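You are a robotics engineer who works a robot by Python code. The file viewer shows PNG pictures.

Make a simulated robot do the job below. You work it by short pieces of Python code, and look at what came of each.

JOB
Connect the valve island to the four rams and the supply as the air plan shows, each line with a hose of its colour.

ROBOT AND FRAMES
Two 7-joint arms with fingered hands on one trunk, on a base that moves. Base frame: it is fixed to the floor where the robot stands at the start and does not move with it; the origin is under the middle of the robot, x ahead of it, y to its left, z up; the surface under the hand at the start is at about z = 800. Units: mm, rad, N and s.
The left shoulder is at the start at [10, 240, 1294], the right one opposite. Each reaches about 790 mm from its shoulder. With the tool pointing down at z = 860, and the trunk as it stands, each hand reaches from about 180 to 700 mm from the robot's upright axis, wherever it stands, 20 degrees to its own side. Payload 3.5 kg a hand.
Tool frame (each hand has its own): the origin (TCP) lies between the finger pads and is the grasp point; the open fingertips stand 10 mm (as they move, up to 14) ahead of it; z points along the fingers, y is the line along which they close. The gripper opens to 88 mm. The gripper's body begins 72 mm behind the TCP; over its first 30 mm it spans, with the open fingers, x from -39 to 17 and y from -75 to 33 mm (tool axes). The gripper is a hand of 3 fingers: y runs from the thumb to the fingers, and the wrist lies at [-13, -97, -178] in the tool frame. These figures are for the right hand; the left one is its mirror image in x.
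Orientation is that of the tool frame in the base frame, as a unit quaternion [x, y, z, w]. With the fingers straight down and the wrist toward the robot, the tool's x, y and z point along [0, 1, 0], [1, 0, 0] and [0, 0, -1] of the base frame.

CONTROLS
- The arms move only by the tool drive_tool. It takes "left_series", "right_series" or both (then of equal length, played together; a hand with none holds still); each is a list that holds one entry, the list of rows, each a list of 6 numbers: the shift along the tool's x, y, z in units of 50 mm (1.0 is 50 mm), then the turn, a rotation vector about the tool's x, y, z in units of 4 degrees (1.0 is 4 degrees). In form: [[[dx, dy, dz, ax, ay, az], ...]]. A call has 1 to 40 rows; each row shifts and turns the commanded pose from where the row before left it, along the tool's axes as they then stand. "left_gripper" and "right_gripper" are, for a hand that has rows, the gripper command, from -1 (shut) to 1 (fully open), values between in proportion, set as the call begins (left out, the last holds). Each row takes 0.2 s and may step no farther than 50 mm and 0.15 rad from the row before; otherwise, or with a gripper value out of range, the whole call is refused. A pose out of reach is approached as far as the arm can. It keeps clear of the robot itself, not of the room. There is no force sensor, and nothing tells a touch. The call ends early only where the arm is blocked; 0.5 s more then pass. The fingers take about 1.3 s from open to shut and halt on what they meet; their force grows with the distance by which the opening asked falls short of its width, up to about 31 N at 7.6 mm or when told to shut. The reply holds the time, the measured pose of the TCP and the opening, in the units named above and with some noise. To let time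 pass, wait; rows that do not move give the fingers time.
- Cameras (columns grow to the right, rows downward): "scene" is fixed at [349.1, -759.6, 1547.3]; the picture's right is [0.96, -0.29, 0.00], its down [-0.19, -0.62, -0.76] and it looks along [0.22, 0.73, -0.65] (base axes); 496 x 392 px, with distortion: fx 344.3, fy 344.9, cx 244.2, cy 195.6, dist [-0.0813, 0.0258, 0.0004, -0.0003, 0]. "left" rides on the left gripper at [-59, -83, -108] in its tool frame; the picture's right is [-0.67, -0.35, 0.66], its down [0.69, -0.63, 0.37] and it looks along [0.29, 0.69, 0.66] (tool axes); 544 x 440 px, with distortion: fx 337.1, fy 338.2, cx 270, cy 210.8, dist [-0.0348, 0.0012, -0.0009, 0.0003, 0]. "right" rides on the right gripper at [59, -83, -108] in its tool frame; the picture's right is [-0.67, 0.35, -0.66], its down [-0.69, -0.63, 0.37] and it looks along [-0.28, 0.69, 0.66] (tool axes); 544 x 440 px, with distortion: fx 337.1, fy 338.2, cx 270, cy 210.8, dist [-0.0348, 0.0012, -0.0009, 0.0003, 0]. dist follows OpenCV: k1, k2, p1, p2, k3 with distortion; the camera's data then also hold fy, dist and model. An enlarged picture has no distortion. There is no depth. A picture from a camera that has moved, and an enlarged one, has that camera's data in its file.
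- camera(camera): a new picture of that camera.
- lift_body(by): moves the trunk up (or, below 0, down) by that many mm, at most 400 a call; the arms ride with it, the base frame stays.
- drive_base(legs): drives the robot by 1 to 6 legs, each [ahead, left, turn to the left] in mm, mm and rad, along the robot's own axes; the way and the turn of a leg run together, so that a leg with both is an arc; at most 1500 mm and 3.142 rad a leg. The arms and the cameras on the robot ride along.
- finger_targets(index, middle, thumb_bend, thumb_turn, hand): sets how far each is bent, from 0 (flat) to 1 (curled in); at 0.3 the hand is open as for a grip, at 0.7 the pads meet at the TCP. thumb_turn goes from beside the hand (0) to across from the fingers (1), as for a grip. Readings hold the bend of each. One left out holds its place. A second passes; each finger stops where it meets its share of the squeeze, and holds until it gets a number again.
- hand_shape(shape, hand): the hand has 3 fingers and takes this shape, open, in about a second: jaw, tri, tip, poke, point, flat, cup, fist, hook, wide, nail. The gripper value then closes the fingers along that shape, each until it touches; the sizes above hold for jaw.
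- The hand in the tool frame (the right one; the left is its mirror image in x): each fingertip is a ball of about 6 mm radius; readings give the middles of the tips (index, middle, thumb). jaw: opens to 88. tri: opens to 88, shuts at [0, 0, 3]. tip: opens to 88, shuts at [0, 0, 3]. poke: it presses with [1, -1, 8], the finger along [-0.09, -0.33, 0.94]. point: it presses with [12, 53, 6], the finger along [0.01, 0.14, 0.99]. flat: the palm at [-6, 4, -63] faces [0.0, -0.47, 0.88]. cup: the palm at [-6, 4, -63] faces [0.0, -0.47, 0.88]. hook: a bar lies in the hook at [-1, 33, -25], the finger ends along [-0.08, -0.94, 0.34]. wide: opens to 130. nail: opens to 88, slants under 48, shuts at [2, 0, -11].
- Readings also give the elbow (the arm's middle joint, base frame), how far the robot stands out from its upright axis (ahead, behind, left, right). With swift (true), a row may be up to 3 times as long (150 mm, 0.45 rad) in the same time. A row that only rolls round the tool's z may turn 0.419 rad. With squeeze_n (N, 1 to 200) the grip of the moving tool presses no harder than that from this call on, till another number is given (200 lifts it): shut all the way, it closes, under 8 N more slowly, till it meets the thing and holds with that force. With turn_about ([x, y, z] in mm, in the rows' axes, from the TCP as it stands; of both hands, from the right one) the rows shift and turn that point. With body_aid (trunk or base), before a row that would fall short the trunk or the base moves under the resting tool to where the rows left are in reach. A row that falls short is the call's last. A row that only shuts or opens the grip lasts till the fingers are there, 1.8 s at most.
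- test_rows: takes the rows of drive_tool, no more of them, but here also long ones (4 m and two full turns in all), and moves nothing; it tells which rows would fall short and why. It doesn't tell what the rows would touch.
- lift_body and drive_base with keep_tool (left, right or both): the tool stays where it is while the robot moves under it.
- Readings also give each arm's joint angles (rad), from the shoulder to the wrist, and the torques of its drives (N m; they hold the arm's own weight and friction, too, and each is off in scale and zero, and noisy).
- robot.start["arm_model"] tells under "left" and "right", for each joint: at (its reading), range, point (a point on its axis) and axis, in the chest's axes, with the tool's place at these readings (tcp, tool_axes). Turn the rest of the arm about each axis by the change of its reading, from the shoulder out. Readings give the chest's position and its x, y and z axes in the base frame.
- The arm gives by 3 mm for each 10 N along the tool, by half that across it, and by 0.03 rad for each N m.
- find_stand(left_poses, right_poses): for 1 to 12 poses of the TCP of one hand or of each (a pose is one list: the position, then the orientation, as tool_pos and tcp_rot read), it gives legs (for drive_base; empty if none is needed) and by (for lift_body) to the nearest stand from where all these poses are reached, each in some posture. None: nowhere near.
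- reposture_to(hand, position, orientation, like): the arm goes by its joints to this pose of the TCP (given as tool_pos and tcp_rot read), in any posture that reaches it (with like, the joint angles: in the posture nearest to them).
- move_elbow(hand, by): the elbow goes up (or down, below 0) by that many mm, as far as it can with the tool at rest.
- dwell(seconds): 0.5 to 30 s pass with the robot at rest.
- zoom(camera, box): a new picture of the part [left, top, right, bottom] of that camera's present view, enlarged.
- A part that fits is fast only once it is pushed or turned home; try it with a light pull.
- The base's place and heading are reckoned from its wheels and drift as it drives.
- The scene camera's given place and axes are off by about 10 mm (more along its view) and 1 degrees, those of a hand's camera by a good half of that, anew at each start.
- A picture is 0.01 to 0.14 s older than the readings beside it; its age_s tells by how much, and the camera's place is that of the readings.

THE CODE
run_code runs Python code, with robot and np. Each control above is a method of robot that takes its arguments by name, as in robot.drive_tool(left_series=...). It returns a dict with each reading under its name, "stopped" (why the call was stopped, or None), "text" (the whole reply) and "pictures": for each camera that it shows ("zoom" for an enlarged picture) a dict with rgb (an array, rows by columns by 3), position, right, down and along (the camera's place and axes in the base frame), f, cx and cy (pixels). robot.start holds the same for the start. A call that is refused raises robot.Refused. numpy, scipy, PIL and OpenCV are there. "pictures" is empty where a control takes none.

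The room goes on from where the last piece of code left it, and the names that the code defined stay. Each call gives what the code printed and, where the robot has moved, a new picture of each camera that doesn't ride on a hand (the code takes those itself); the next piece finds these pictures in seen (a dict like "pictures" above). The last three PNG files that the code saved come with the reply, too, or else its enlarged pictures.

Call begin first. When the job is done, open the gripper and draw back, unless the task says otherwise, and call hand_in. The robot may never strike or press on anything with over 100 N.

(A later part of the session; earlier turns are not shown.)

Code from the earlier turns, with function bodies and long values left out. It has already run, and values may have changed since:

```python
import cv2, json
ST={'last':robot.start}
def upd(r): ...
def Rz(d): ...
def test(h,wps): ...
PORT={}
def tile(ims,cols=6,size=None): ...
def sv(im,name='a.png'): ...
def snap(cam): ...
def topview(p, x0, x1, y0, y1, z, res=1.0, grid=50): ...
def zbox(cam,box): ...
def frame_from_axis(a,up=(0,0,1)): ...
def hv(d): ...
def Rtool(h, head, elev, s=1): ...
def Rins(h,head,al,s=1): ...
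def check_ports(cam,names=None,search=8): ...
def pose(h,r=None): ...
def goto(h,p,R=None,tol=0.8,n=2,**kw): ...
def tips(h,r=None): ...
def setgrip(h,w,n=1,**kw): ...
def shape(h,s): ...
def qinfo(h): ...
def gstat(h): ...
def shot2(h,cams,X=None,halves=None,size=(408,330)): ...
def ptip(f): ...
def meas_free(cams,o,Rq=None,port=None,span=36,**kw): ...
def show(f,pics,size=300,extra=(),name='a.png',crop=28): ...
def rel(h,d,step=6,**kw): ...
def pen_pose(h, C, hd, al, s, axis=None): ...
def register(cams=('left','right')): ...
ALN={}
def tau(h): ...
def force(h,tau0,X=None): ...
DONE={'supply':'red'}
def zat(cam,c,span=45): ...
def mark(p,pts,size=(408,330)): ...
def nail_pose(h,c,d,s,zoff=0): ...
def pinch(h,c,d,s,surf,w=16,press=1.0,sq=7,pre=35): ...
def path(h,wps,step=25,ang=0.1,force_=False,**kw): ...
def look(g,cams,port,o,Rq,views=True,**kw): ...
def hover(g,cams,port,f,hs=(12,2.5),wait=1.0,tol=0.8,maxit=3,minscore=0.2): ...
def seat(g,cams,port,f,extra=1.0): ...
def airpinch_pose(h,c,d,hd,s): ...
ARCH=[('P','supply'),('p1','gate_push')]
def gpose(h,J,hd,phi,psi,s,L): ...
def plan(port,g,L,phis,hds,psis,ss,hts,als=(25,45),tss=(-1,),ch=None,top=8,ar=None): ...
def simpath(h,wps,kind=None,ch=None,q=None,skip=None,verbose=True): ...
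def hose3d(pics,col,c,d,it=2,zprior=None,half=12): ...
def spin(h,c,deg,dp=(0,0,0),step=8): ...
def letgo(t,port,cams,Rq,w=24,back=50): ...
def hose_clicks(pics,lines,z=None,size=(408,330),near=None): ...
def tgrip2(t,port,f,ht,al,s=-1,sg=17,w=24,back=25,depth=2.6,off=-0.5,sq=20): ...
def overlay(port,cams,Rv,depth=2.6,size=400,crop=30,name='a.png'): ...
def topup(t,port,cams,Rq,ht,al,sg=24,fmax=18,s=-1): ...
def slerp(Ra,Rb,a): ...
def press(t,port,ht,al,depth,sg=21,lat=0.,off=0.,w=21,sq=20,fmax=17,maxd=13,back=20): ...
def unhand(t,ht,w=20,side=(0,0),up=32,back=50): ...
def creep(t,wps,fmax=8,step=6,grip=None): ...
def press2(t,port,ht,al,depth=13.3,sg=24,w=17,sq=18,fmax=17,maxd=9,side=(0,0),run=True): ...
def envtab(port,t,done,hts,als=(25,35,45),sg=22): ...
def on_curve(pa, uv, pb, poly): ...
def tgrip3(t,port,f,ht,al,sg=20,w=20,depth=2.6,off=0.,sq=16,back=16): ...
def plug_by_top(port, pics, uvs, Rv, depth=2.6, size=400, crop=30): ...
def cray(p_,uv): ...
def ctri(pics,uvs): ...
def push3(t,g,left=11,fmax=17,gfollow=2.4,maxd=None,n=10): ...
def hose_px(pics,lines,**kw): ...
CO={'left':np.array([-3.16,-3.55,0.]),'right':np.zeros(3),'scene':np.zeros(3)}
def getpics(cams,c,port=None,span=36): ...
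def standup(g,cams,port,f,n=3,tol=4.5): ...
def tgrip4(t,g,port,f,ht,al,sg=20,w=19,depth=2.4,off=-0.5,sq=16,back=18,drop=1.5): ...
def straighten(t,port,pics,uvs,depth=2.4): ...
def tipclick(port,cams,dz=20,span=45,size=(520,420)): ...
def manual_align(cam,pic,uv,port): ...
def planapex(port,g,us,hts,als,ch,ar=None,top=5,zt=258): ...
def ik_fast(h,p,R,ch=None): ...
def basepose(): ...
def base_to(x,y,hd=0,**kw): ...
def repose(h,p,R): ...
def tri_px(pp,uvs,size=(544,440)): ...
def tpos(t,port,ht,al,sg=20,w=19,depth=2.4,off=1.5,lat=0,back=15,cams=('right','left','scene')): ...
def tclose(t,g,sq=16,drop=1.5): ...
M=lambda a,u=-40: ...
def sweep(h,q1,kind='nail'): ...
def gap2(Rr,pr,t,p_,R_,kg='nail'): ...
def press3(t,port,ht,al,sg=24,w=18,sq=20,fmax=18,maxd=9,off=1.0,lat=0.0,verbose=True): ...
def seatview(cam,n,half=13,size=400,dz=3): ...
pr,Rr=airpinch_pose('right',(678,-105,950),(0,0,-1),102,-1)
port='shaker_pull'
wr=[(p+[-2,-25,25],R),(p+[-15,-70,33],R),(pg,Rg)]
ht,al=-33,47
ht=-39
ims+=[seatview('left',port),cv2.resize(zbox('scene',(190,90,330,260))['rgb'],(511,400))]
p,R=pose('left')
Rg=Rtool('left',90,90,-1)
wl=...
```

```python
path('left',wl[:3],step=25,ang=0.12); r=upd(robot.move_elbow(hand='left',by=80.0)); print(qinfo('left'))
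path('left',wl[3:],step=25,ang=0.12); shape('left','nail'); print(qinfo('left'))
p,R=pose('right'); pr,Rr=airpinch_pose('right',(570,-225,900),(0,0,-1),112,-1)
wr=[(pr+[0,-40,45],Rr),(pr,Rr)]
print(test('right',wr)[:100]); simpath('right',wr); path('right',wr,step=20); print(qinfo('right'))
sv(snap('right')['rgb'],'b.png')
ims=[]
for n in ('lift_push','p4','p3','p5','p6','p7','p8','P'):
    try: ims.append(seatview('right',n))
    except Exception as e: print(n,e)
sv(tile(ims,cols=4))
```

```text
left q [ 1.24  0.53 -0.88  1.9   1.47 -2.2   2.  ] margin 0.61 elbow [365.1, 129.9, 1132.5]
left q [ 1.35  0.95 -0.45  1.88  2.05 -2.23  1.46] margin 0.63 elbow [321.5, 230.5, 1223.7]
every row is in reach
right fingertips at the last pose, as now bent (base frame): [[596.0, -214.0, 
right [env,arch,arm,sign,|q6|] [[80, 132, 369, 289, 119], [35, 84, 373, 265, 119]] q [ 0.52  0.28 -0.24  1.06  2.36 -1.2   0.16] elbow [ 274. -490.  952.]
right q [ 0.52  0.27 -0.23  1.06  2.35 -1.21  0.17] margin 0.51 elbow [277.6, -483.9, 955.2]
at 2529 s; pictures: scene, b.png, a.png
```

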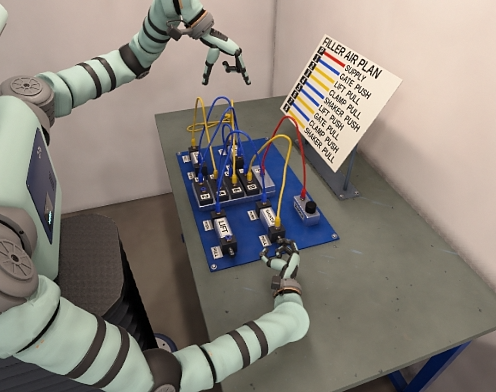

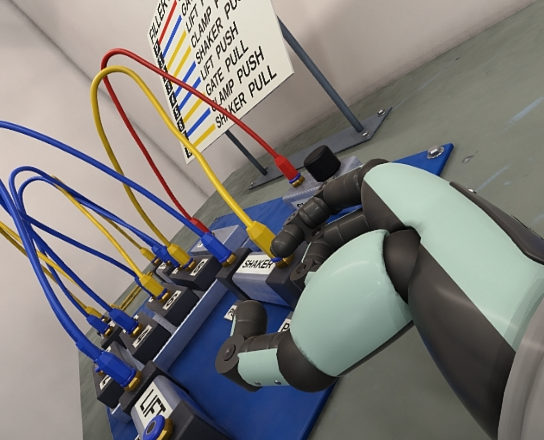

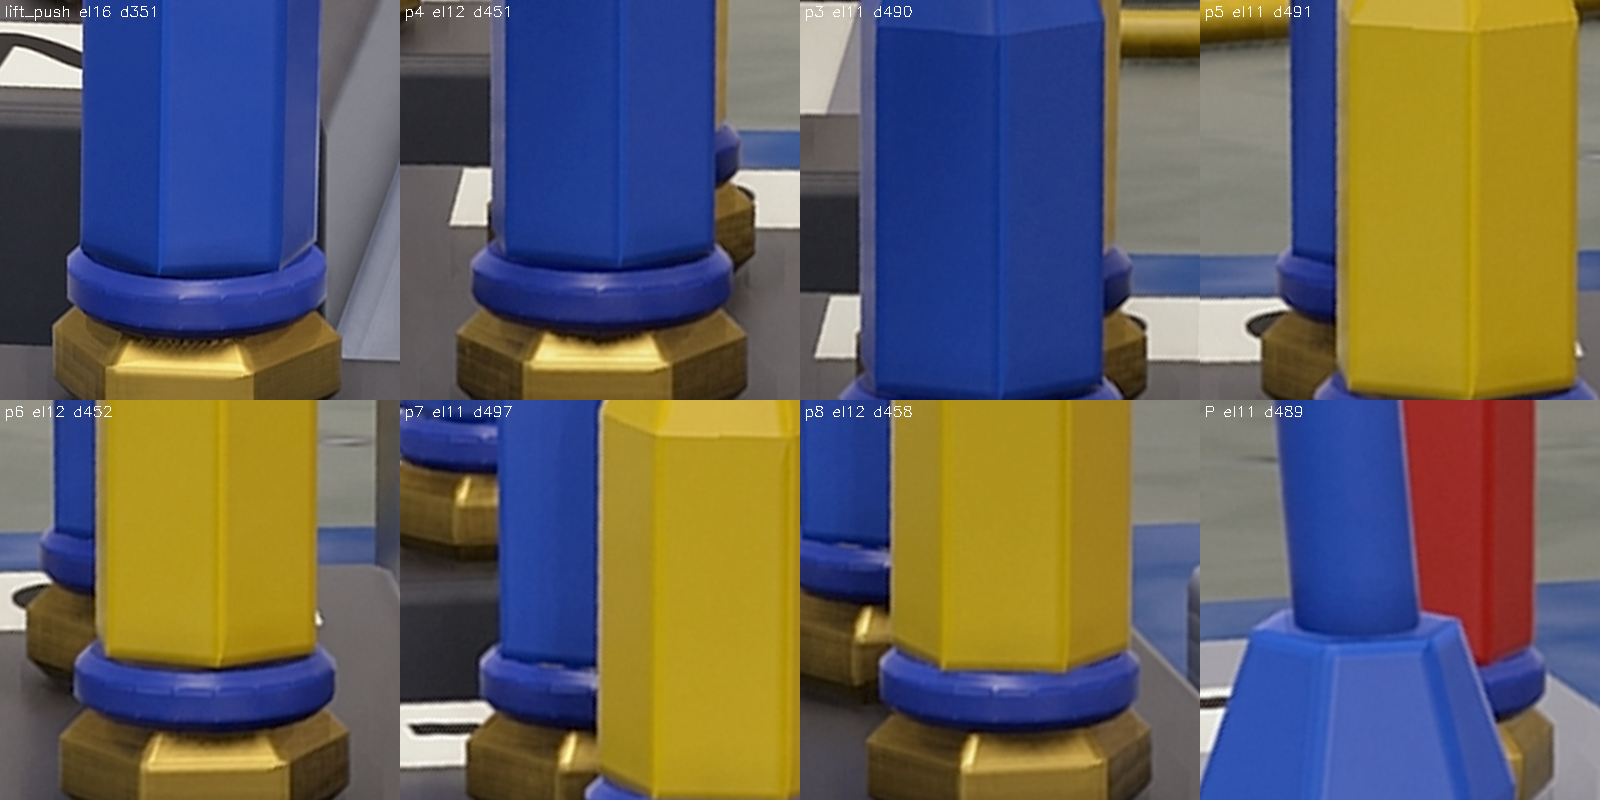

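```python
p,R=pose('right'); bx,by,bh=basepose()
pP,RP=pen_pose('right',np.array([bx,by,0])+Rz(bh)@np.array([400,-330,1000.]),77+bh,42,-1)
wr=[(p+[0,-60,60],R),(np.array([540,-420,1000.]),slerp(R,RP,0.6)),(pP,RP)]
print(test('right',wr)[:100]); simpath('right',wr); path('right',wr,step=25); shape('right','jaw'); setgrip('right',21,n=1); print(qinfo('right'))
base_to(*basepose()[:2],0); base_to(-15,-200,0); print(pose('left')[0],pose('right')[0])
base_to(-10,310,0); print(pose('left')[0],pose('right')[0])
pic=snap('left'); sv(tile([pic['rgb'],topview(pic,400,800,420,720,803,res=0.8),snap('right')['rgb']],cols=3))
```

```text
every row is in reach
right fingertips at the last pose, as now bent (base frame): [[498.0, -512.0, 
right [env,arch,arm,sign,|q6|] [[52, 104, 374, 275, 121], [116, 180, 385, 329, 90], [198, 341, 469, 479, 78]] q [-0.29  1.28  0.23  2.18  1.56 -0.78  1.09] elbow [  96. -736. 1125.]
right q [-0.3   1.26  0.26  2.18  1.58 -0.81  1.08] margin 0.33 elbow [97.3, -729.0, 1123.8]
stopped None [  50.6 -206.     0.6]
stopped None [ -18.9 -202.    -0.2]
[ 473.959  -34.18  1226.3  ] [ 379.351 -537.11  1002.9  ]
stopped None [-16.5 301.5  -0. ]
[ 480.858  463.408 1226.6  ] [ 385.151  -38.32  1002.9  ]
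at 2547 s; pictures: scene, a.png
```

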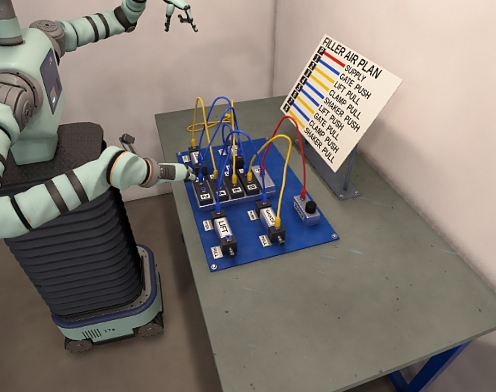

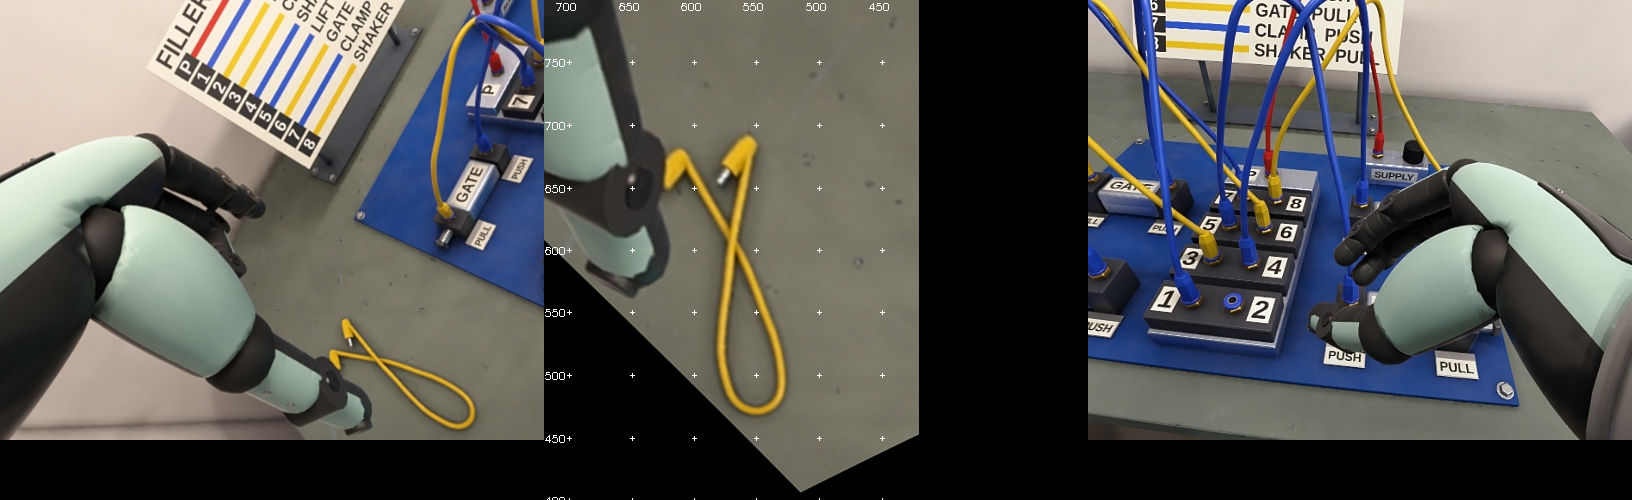

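```python
setgrip('left',17,n=2)
pg,Rg=nail_pose('left',(472,551,804),hv(95),-1)
p,R=pose('left'); wps=[(np.array([465,545,1130.]),Rg),(pg+[-10,0,130],Rg)]; simpath('left',wps); path('left',wps,step=30)
r=upd(robot.lift_body(by=float(1160-ST['last']['chest position'][2]))); print(r['stopped'],pose('left')[0],pose('right')[0])
goto('left',pg+[-10,0,75],Rg,n=1); print(qinfo('left'))
pic=snap('left'); sv(tile([pic['rgb'],topview(pic,430,740,470,660,803,res=0.65)],cols=2))
```

```text
left [env,arch,arm,sign,|q6|] [[314, 247, 490, 399, 216], [131, 180, 492, 352, 174]] q [ 0.49  0.92 -0.48  2.1   1.07 -1.74  1.47] elbow [ 167.  757. 1044.]
None [460.921 553.945 884.4  ] [385.755 -36.221 958.4  ]
left q [ 0.52  0.98 -0.51  2.15  1.06 -1.73  1.53] margin 0.36 elbow [178.5, 773.9, 1003.3]
at 2556 s; pictures: scene, a.png
```

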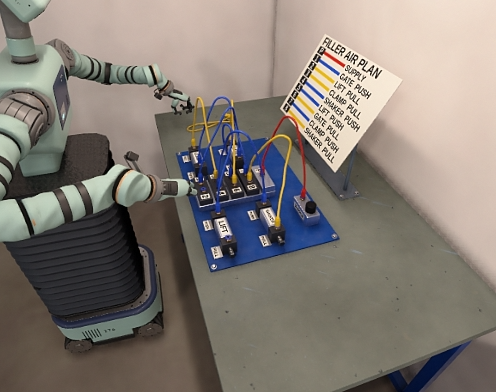

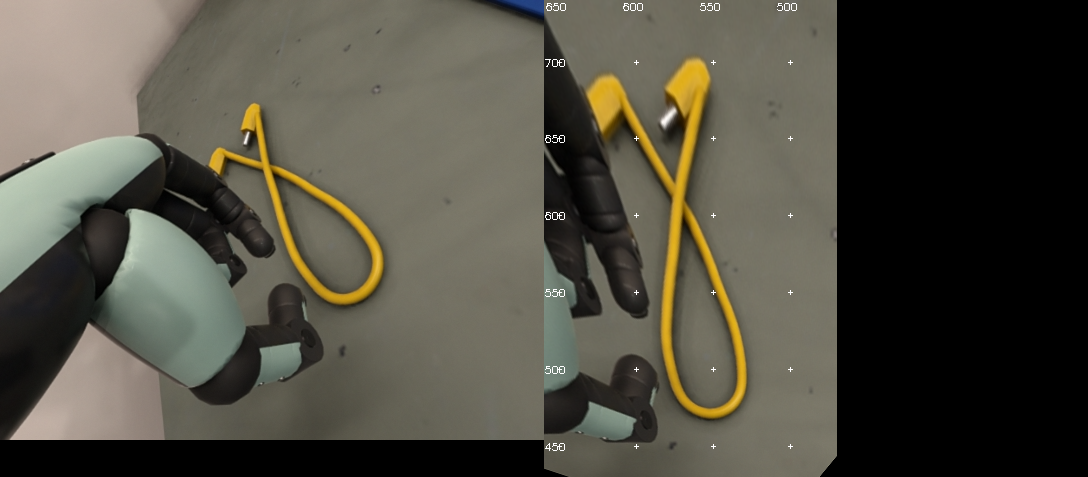

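```python
c0=np.array([471.5,551,803.5])
c,d=hose3d([zat('left',c0,50)],'yellow',c0,hv(92),zprior=804,half=5)
pinch('left',c,hv(94),-1,800.5,w=17)
rel('left',[0,0,16],step=4); print(gstat('left'),qinfo('left'))
ims=[]; shot2('left',('left','scene')); ims.append(cv2.resize(snap('left')['rgb'],(408,330))); sv(tile(ims,cols=3))
```

```text
hose at [470.9 551.  804. ] head 91.0 pitch 0.5 views [13] sv 0.00
tips [[486.4, 553.6, 806.5], [456.5, 551.1, 806.8]]
w 0.2 tips [[-3.2, 4.9, -10.2], [7.3, -3.3, -42.3], [-4.0, -8.6, -11.0]] gap -2.6
w 0.2 tips [[-3.2, 4.9, -10.2], [6.8, -1.4, -49.2], [-4.0, -8.6, -11.0]] gap -1.7 left q [ 0.46  0.9  -0.57  2.02  0.87 -1.53  1.4 ] margin 0.50 elbow [167.8, 760.7, 975.2]
at 2564 s; pictures: scene, a.png
```

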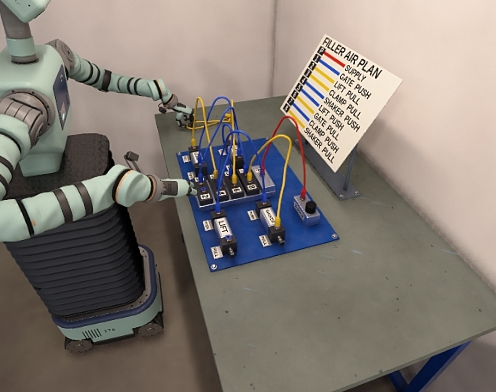

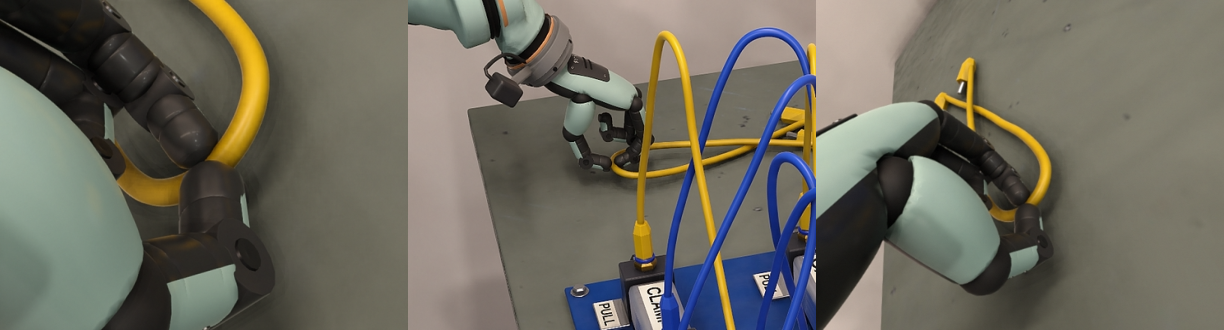

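```python
p,R=pose('left')
path('left',[(p+[4,0,40],R),(p+[18,2,85],R)],step=10)
r=upd(robot.lift_body(by=120.0)); print(r['stopped'],ST['last']['chest position'],pose('left')[0],gstat('left'),qinfo('left'))
p,R=pose('left')
wps=[(np.array([505,560,1080.]),R),(np.array([490,555,1130.]),Rz(-15)@R)]
simpath('left',wps); path('left',wps,step=10,ang=0.07); upd(robot.dwell(seconds=1.5)); print(gstat('left'),qinfo('left'))
ims=[snap('left')['rgb'],zat('scene',pose('left')[0]-[0,0,130],190)['rgb']]; sv(tile(ims,cols=2))
```

```text
None [-23.7, 305.2, 1283.5] [ 489.124  555.294 1016.4  ] w 0.2 tips [[-3.2, 4.9, -10.2], [6.8, -1.4, -49.2], [-4.0, -8.6, -11.0]] gap -1.7 left q [ 0.63  0.96 -0.62  1.94  1.12 -1.62  1.42] margin 0.58 elbow [189.1, 762.7, 1152.4]
left [env,arch,arm,sign,|q6|] [[252, 221, 504, 354, 168], [304, 260, 517, 371, 168]] q [ 0.79  1.09 -0.48  1.96  1.53 -1.68  1.14] elbow [ 201.  774. 1214.]
w 0.2 tips [[-3.2, 4.9, -10.2], [6.8, -1.4, -49.2], [-4.0, -8.6, -11.0]] gap -1.7 left q [ 0.8   1.09 -0.49  1.96  1.54 -1.69  1.15] margin 0.55 elbow [204.2, 779.7, 1217.1]
at 2573 s; pictures: scene, a.png
```

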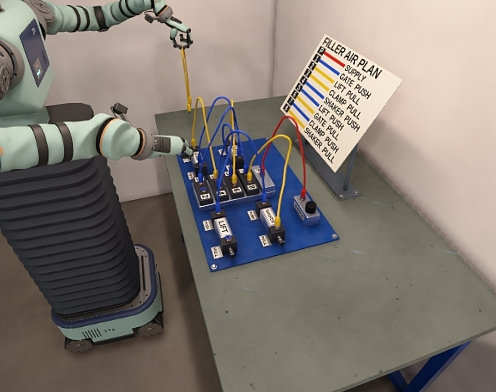

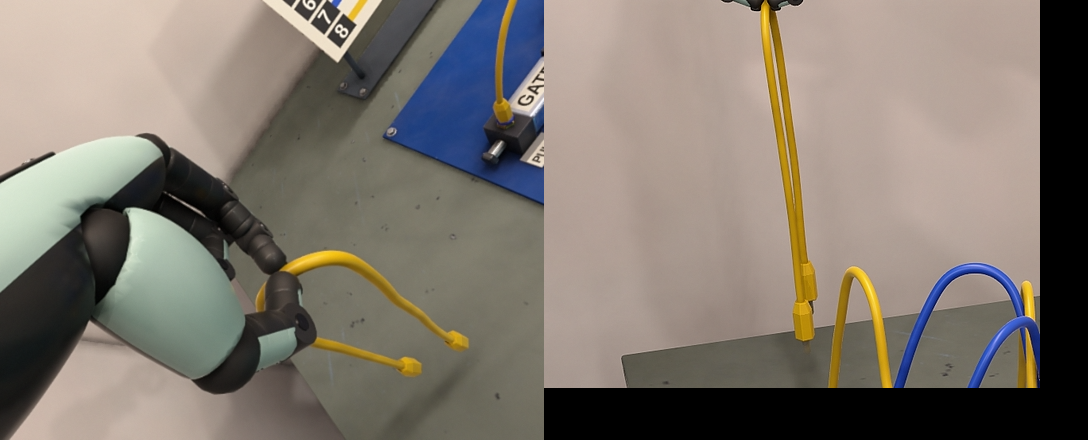

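```python
RG=Rtool('left',-27,90,-1)
wps=[(np.array([465,520,1145.]),Rtool('left',25,90,-1)),(np.array([435,470,1150.]),RG)]
print(test('left',wps)[:100]); simpath('left',wps); path('left',wps,step=14,ang=0.08); print(qinfo('left'))
base_to(-62,300,0); print(pose('left')[0]); base_to(-62,45,0); print(pose('left')[0],pose('right')[0],gstat('left'))
ht,al=60,36
pT,RT=pen_pose('right',PORT['p4']+[0,0,25],ht,al,-1)
wr=[(np.array([385,-160,1020.]),RT),(np.array([392,-60,975.]),RT)]
print(test('right',wr)[:100]); simpath('right',wr); path('right',wr,step=25); print(qinfo('right'))
register(('right',)); register(('right',))
sv(tile([snap('left')['rgb'],snap('right')['rgb']],cols=2))
```

```text
every row is in reach
left fingertips at the last pose, as now bent (base frame): [[436.0, 471.0, 11
left [env,arch,arm,sign,|q6|] [[300, 229, 518, 384, 160], [287, 195, 456, 409, 177]] q [ 1.05  0.84 -0.58  1.54  2.66 -2.19 -0.36] elbow [ 272.  705. 1223.]
left q [ 1.07  0.84 -0.58  1.54  2.67 -2.19 -0.35] margin 0.19 elbow [276.4, 710.3, 1226.4]
stopped None [-56.  301.4  -0.2]
[ 388.365  467.475 1151.2  ]
stopped None [-58.4  49.   -0.4]
[ 387.314  217.577 1150.5  ] [ 339.202 -287.337 1077.2  ] w 0.2 tips [[-3.2, 4.9, -10.2], [6.8, -1.4, -49.2], [-4.0, -8.6, -11.0]] gap -1.7
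every row is in reach
right fingertips at the last pose, as now bent (base frame): [[415.0, -59.0, 9
right [env,arch,arm,sign,|q6|] [[176, 172, 286, 430, 51], [110, 88, 203, 397, 146]] q [ 0.4   0.63 -0.74  2.11  0.52 -1.55  2.24] elbow [  95. -345. 1051.]
right q [ 0.36  0.59 -0.69  2.12  0.52 -1.56  2.18] margin 0.39 elbow [87.5, -331.1, 1043.5]
right 1 [ 2.5 -2.5]; drift {'d': array([-7.676, -1.795,  0.   ]), 'th': np.float64(-0.1034687609831967)} rms 0.0
right 1 [-0. -0.]; drift {'d': array([-7.654, -1.779,  0.   ]), 'th': np.float64(-0.1034687609831967)} rms 0.0
at 2587 s; pictures: scene, a.png
```

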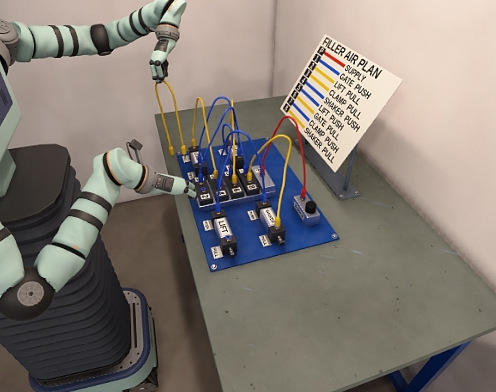

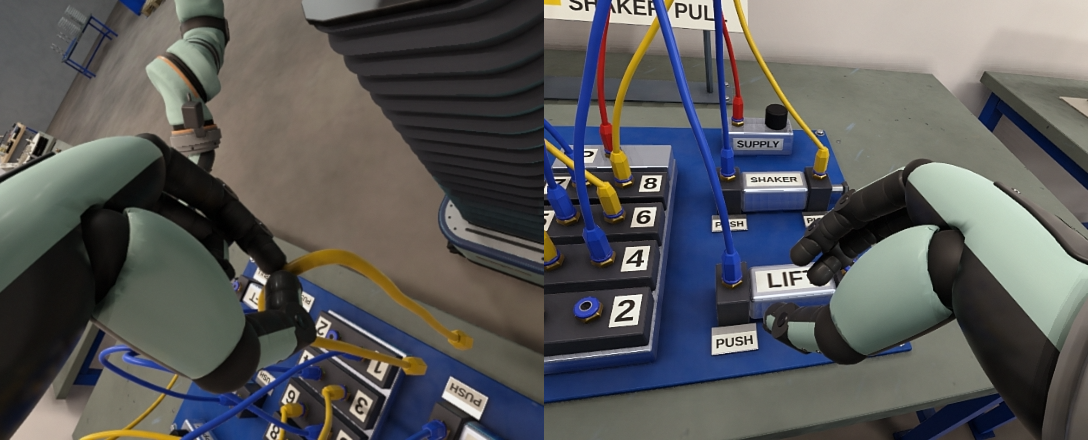

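```python
pre4=pT-hv(ht)*36+[-18,0,20]
wr=[(np.array([410,10,940.]),RT),(np.array([440,38,922.]),RT),(pre4,RT)]
print(test('right',wr+[(pT,RT)])[:100]); simpath('right',wr+[(pT,RT)],skip='p4'); path('right',wr,step=15); register(('right',))
ims=[seatview('right','p4')]
print(press3('right','p4',ht,al,off=1.5))
ims+=[seatview('right','p4'),seatview('right','p3'),seatview('right','p6')]; sv(tile(ims,cols=4))
```

```text
every row is in reach
right fingertips at the last pose, as now bent (base frame): [[528.0, 82.0, 88
right [env,arch,arm,sign,|q6|] [[59, 38, 158, 374, 150], [41, 6, 143, 343, 140], [39, 0, 142, 316, 130], [18, -9, 144, 280, 113]] q [ 0.73  0.16 -0.89  1.21  0.24 -1.13  2.22] elbow [ 176. -186. 1061.]
right 1 [ 1.4 -1.6]; drift {'d': array([-9.074, -0.133,  0.   ]), 'th': np.float64(-0.1034687609831967)} rms 0.0
F [ 1.  0. -1.] err [ 1.7 -0.6 -1.3]; F [-0. -1. -0.] err [-1.1 -1.   0. ]; 
w 5.0 tips [[5.5, 5.6, 2.4], [-8.7, 8.8, 4.1], [0.8, -10.6, 1.5]] gap 5.8 [-0.4  0.   1. ] [-0.1  0.3  0.1]
-2.6 mm 6.9 N; -1.5 mm 12.8 N; -1.9 mm 20.0 N; w 2.3 tips [[5.6, -1.7, 1.3], [-8.8, 9.6, 4.0], [1.2, -8.0, 2.3]] gap -0.1
left on [ 1.1  3.5 15.8]
opened at [ 0.3 -1.  -9.7]
True
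at 2602 s; pictures: scene, a.png
```

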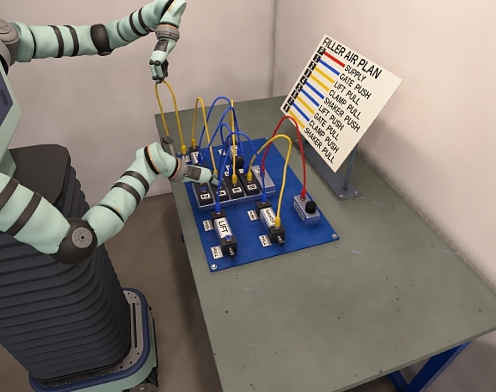

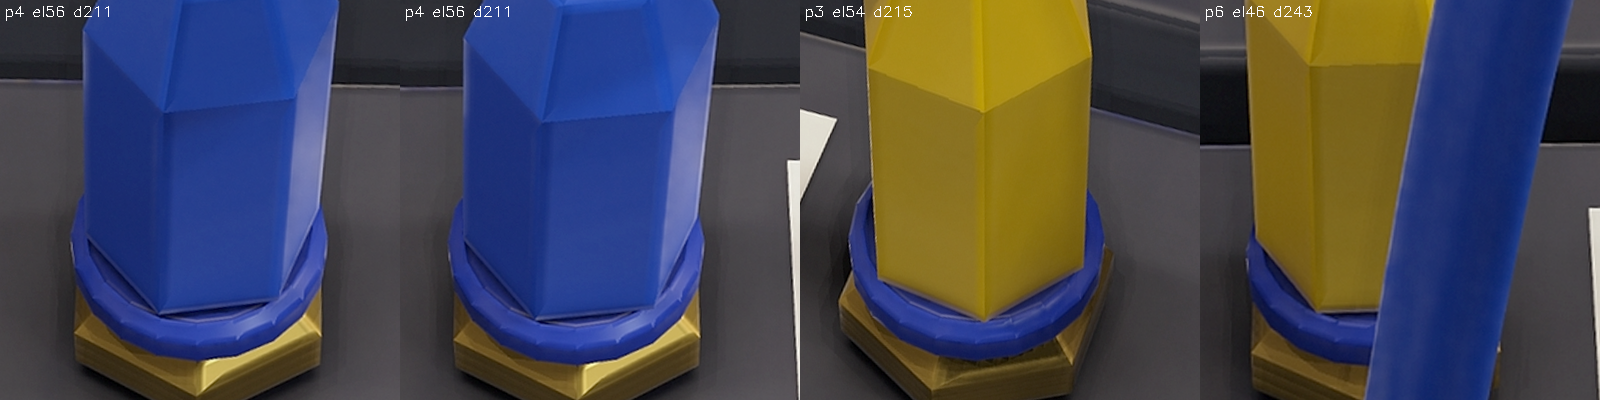

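```python
ST['tf']=tau('right'); port='p2'; ht,al=57,34
pT2,RT2=pen_pose('right',PORT[port]+[0,0,31],ht,al,-1); pre=pT2-hv(ht)*48+[0,0,18]; print(pre)
print(creep('right',[(np.array([452,48,918.]),RT),(np.array([436,40,916.]),RT),(pre,RT2)],fmax=9,step=8)); pT,RT=pT2,RT2
CO['right']=np.zeros(3); CO['left']=np.zeros(3); ALN.clear(); register(('right',))
p,R=pose('left'); path('left',[(np.array([392,135,1150.]),R)],step=10); upd(robot.dwell(seconds=1.5))
o,_=check_ports('left',search=8); print({k:v.round(1) for k,v in o.items()})
p,R=pose('left'); c0=p+R[:,0]*10+[0,0,-228]
pp=[zat(cm,c0,60) for cm in ('left','scene')]
sv(tile([mark(q_,[c0],size=(544,440)) for q_ in pp]+[snap('right')['rgb']],cols=3))
```

```text
[427.18   40.099 912.942]
F [0. 0. 0.] err [ 0.5 -1.1  0.2]; F [0. 0. 0.] err [ 0.7  1.9 -0.8]; F [ 2.  1. -0.] err [-1.4 -0.1  2.6]; 
True
right 1 [-0.3  0.7]; drift {'d': array([-8.743, -0.854,  0.   ]), 'th': np.float64(-0.1034687609831967)} rms 0.0
{'p2': array([-0.7,  0.1, -0. ])}
at 2609 s; pictures: scene, a.png
```

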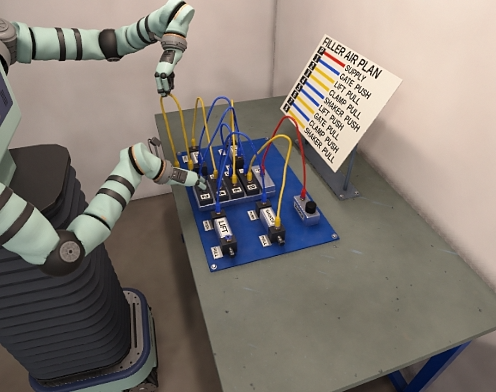

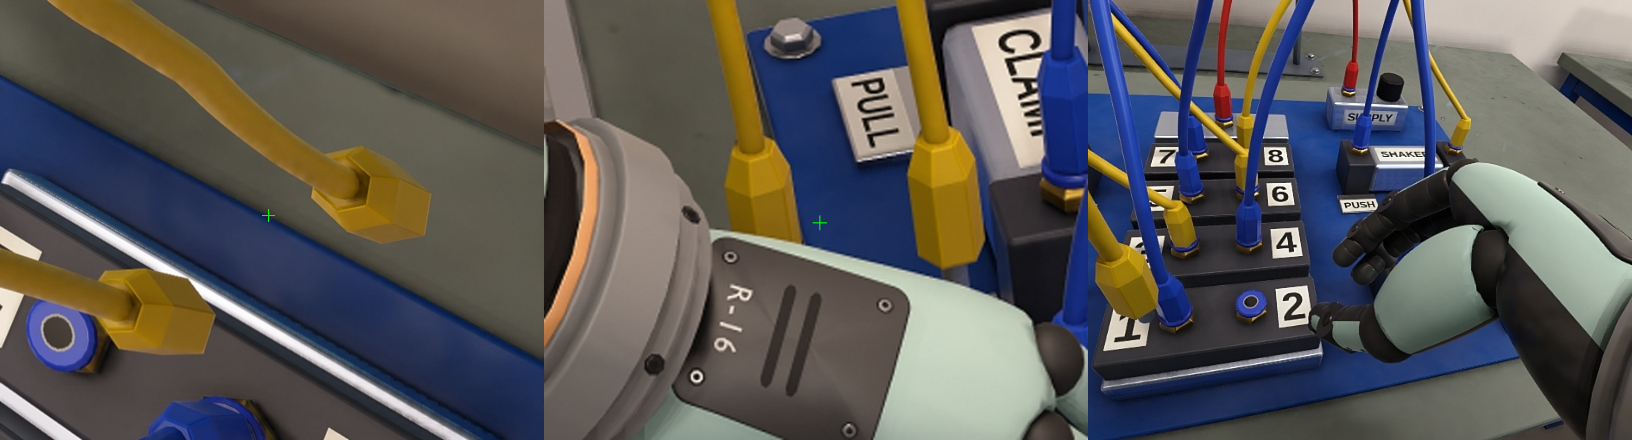

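```python
A,eA=tri_px(pp,[(342,185),(207,147)]); B,eB=tri_px(pp,[(120,305),(391,140)]); print(A,eA,B,eB)
offA=R.T@(A-[0,0,44]-p); offB=R.T@(B-[0,0,44]-p); print(offA.round(1),offB.round(1))
pA=PORT[port]-R@offA; print(pA); assert np.linalg.norm(pA-[467,74,1116])<20
wps=[(np.array([420,100,1155.]),R),(np.array([pA[0],pA[1],1152.]),R)]
simpath('left',wps); path('left',wps,step=7); goto('left',pA+[0,0,20],R,step=6); upd(robot.dwell(seconds=1.2))
cams=('right','left')
f,pics=meas_free(cams,PORT[port]+[0,0,33.8],port=port,dp=3); show(f,pics,size=400)
sv(tile([zbox('scene',(160,70,280,230))['rgb'],snap('left')['rgb'],snap('right')['rgb']],cols=3),'b.png')
```

```text
[387.164 141.339 935.564] 0.2 [426.195 119.464 944.604] 0.3
[ -7.   -5.2 258.2] [ 37.8  -3.3 249.3]
[ 457.039   72.947 1119.132]
left [env,arch,arm,sign,|q6|] [[266, 106, 106, 427, 209], [265, 74, 120, 393, 211]] q [ 1.38  0.37 -0.67  0.93  2.42 -2.13 -0.49] elbow [ 279.  303. 1252.]
right aligned [-1.1 -0.6 -0.6]; 
 shoulder [452.   78.2 896.8] tilt [-0.2  0. ] score [0.41 0.12] shift 0.5 tip-port [-1.8 -2.8 22.1]
at 2616 s; pictures: scene, a.png, b.png
```

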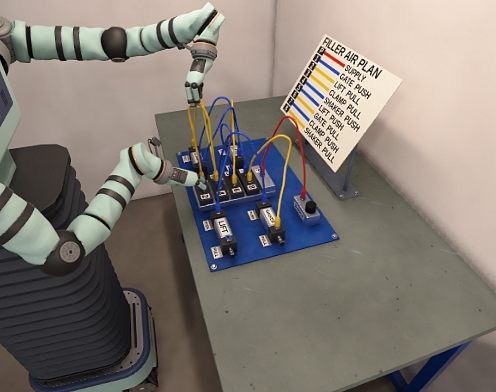

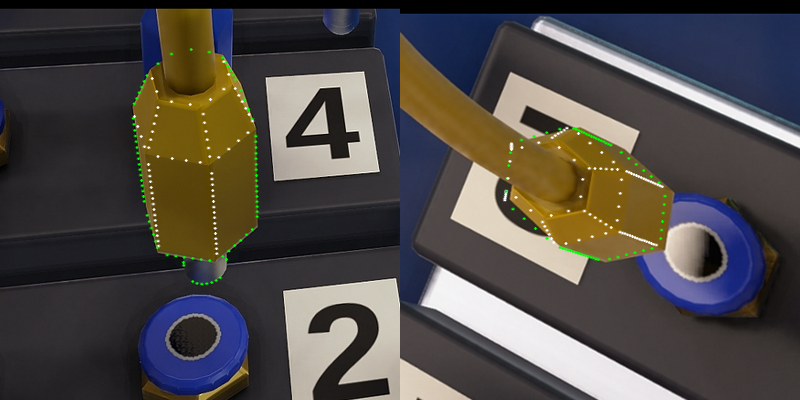

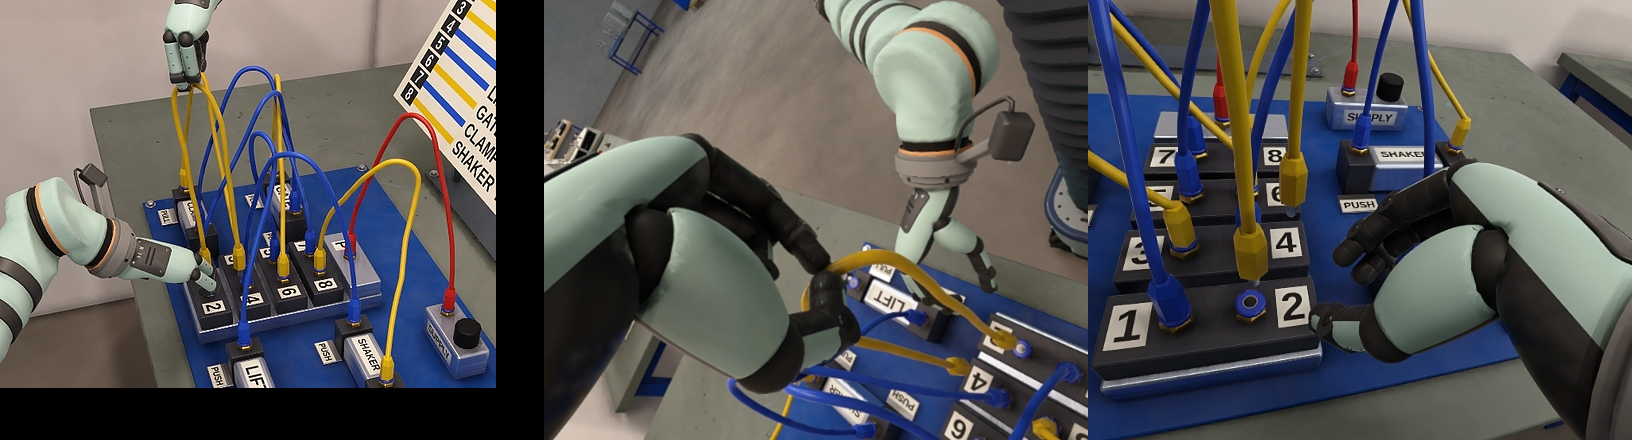

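```python
manual_align('left',pics[1],(297,251),port)
f,pics=meas_free(cams,f[0],f[1],port=port,dp=2)
f,pics,ok=hover('left',cams,port,f,minscore=0.12); print(ok); show(f,pics,size=400)
```

```text
left offset [ 0.5 -0.9  0.2]
right aligned [-1.1 -0.6 -0.6]; 
 shoulder [452.   78.2 897. ] tilt [-0.3  0.1] score [0.41 0.17] shift 0.2 tip-port [-1.8 -2.9 22.3]
right aligned [-1.1 -0.6 -0.6]; tip-port [-0.1 -1.8 11.4] tilt [-0.7 -0.1] score [0.37 0.17] shift 0.6
tip-port [-0.4 -0.8  4. ] tilt [ 0.1 -0.5] score [0.4  0.17] shift 0.8
tip-port [0.6 0.3 1.1] tilt [-0.1  0. ] score [0.42 0.27] shift 0.2
True
at 2623 s; pictures: scene, a.png
```

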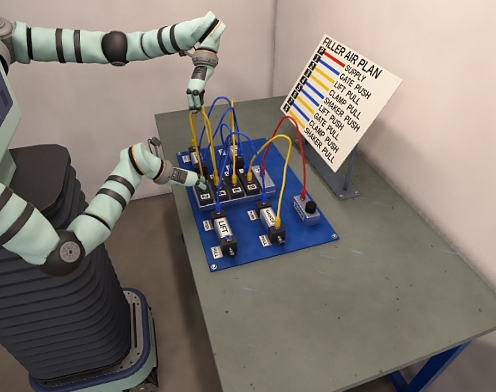

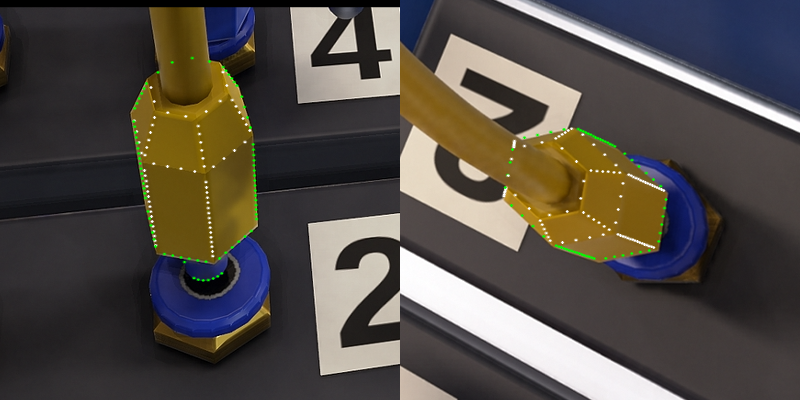

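```python
f,pics=seat('left',cams,port,f,extra=-0.7); show(f,pics,size=400,name='b.png')
if np.linalg.norm((ptip(f)-PORT[port])[:2])<1.6 and (ptip(f)-PORT[port])[2]<-0.5:
    tpos('right',port,ht,al,w=18,off=1.5,lat=0.5,back=18); print(qinfo('right'))
    T_=tips('right'); pp=[zat(cm,PORT[port]+[0,0,25],45) for cm in ('right','left','scene')]
    sv(tile([mark(q_,list(T_)+[PORT[port],PORT[port]+[0,0,42]],size=(544,440)) for q_ in pp],cols=3))
```

```text
tip-port [-1.2  0.3  0.3] tilt [ 0.1 -0.1] score [0.49 0.25] shift 0.8
at 2625 s; pictures: scene, b.png
```

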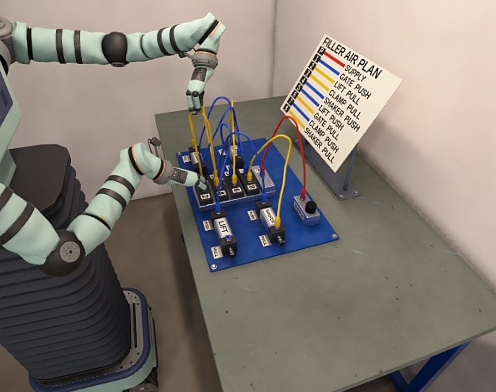

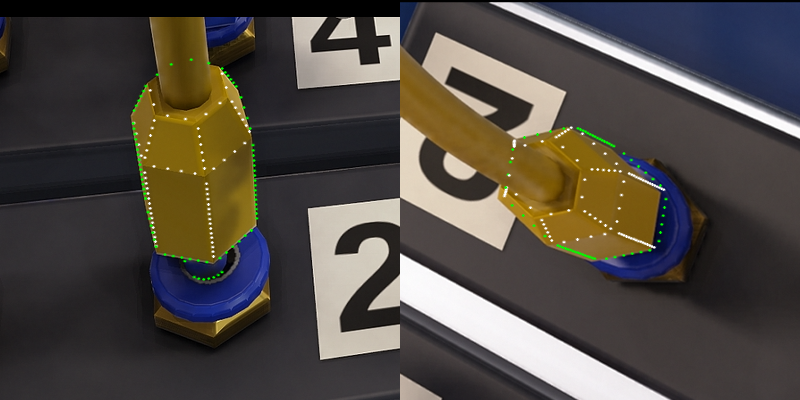

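```python
rel('left',[0.3,-0.4,-1.6]); upd(robot.dwell(seconds=0.6))
f,pics=look('left',cams,port,PORT[port]+[0,0,12],f[1]); show(f,pics,size=400,name='b.png')
sv(tile([seatview('right',port,dz=8,half=18),seatview('left',port,dz=8,half=18),seatview('scene',port,dz=8,half=18)],cols=3))
```

```text
tip-port [-0.4  0.  -1.4] tilt [-8.   0.4] score [0.57 0.35] shift 0.5
at 2627 s; pictures: scene, b.png, a.png
```

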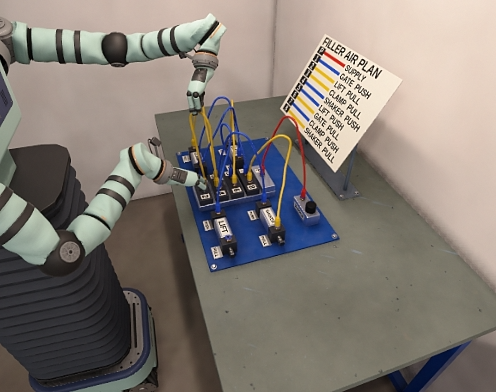

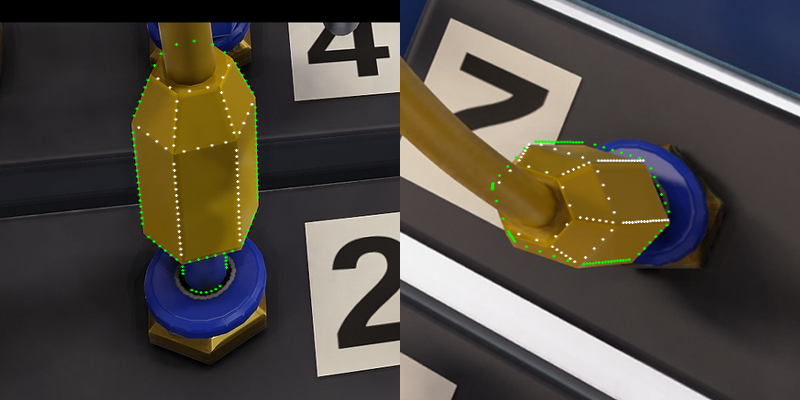

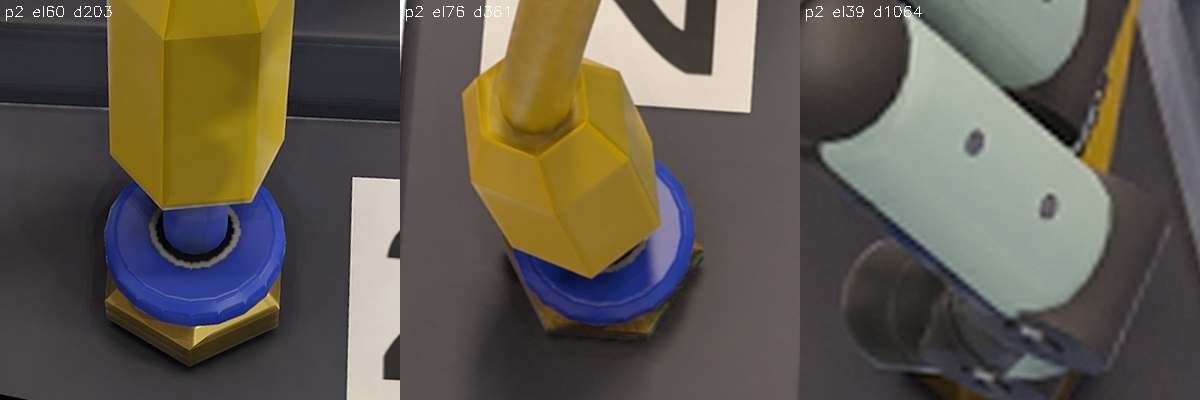

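```python
rel('left',[-1.5,0,1.0]); upd(robot.dwell(seconds=0.6))
tpos('right',port,ht,al,w=18,off=1.8,lat=0.8,back=18); print(qinfo('right'))
T_=tips('right'); pp=[zat(cm,PORT[port]+[0,0,25],45) for cm in ('right','left','scene')]
sv(tile([mark(q_,list(T_)+[PORT[port],PORT[port]+[0,0,42]],size=(544,440)) for q_ in pp],cols=3))
```

```text
F [ 0.4 -0.2 -0.6] h [ 7.1 -4.7  2.5] lat [ 16.2  15.8 -17.3] z [ 3.8 -3.7  2.2]
right q [ 0.6   0.16 -0.87  1.45  0.22 -1.39  2.28] margin 0.56 elbow [152.4, -191.0, 1037.7]
at 2631 s; pictures: scene, a.png
```

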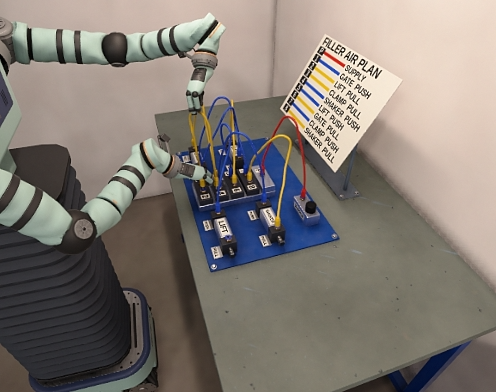

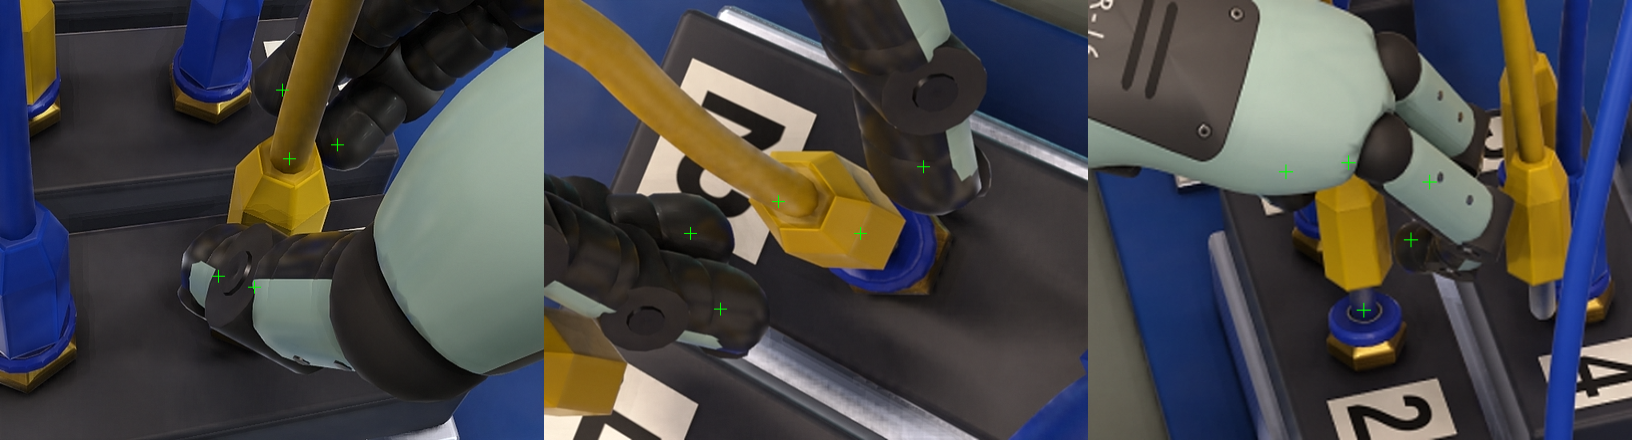

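```python
rel('right',-hv(ht)*0.7+[0,0,-1.2]); tclose('right','left',drop=0)
Rv=frame_from_axis((0,0,-1),f[1][:,1]); pics=overlay(port,('right','left','scene'),Rv)
```

```text
w 7.5 tips [[5.0, 8.8, 3.3], [-8.5, 10.6, 3.0], [0.2, -9.9, 2.3]] gap 7.6
w 5.8 tips [[4.8, 7.6, 3.0], [-8.5, 10.6, 3.0], [1.0, -8.5, 1.5]] gap 5.6 [ 0.8 -0.  -1.1]
at 2635 s; pictures: scene, a.png
```

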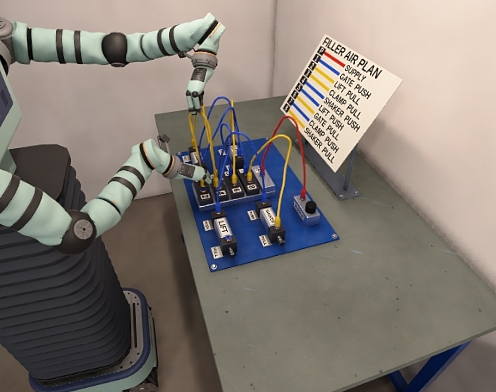

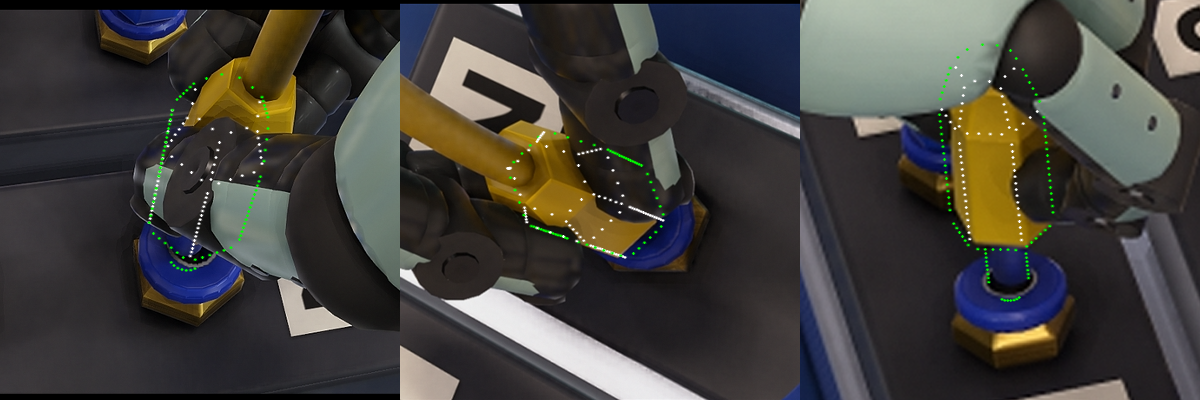

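```python
straighten('right',port,pics[:2],[(261,82),(112,166)],depth=1.5)
pics=overlay(port,('right','left','scene'),Rv)
```

```text
top [ 0.6 -4.1 44.4] 0.2
lean [-5.1 -0.8  0. ]
[ 1.3 -1.8  1.8]
at 2636 s; pictures: scene, a.png
```

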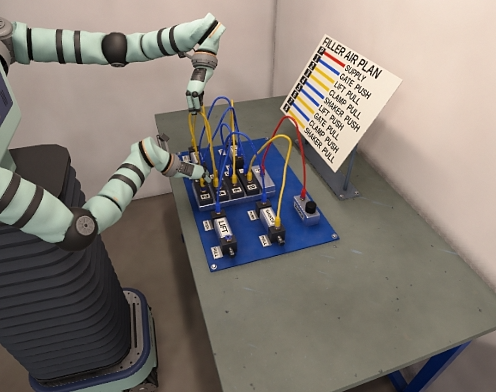

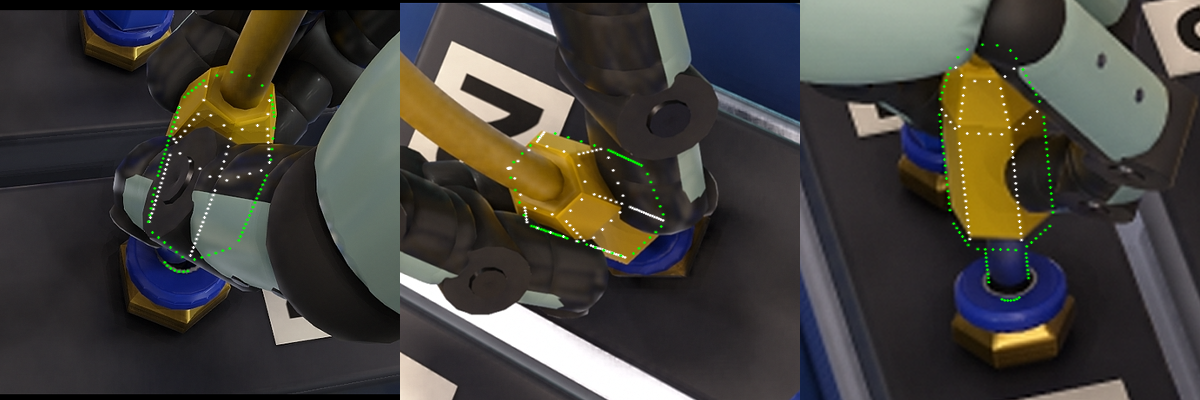

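```python
push3('right','left',left=13,fmax=18.5,maxd=20)
F=force('right',ST['t0'])[2]; rel('right',[0,0,max(F-10,0)*0.3],step=2.5); setgrip('right',21,n=3); print(pose('right')[0]-pT)
path('right',[(pT-hv(ht)*16+[0,0,-3],RT),(pT-hv(ht)*42+[0,0,14],RT)],step=8)
sv(tile([seatview('right',port),seatview('left',port),cv2.resize(zat('right',PORT[port]+[0,0,10],24)['rgb'],(495,400))],cols=3))
```

```text
-3.6 mm 3.8 N; -6.2 mm 4.6 N; -8.6 mm 7.6 N; -10.1 mm 10.2 N; -14.0 mm 7.9 N; -16.3 mm 13.6 N; -17.2 mm 16.9 N; -20.0 mm 21.9 N; [ 3. -1. 22.] w 8.3 tips [[5.6, 6.8, 2.2], [-9.1, 10.7, 1.8], [3.7, -6.5, 1.7]] gap 3.2
[  0.809   4.948 -26.642]
at 2649 s; pictures: scene, a.png
```

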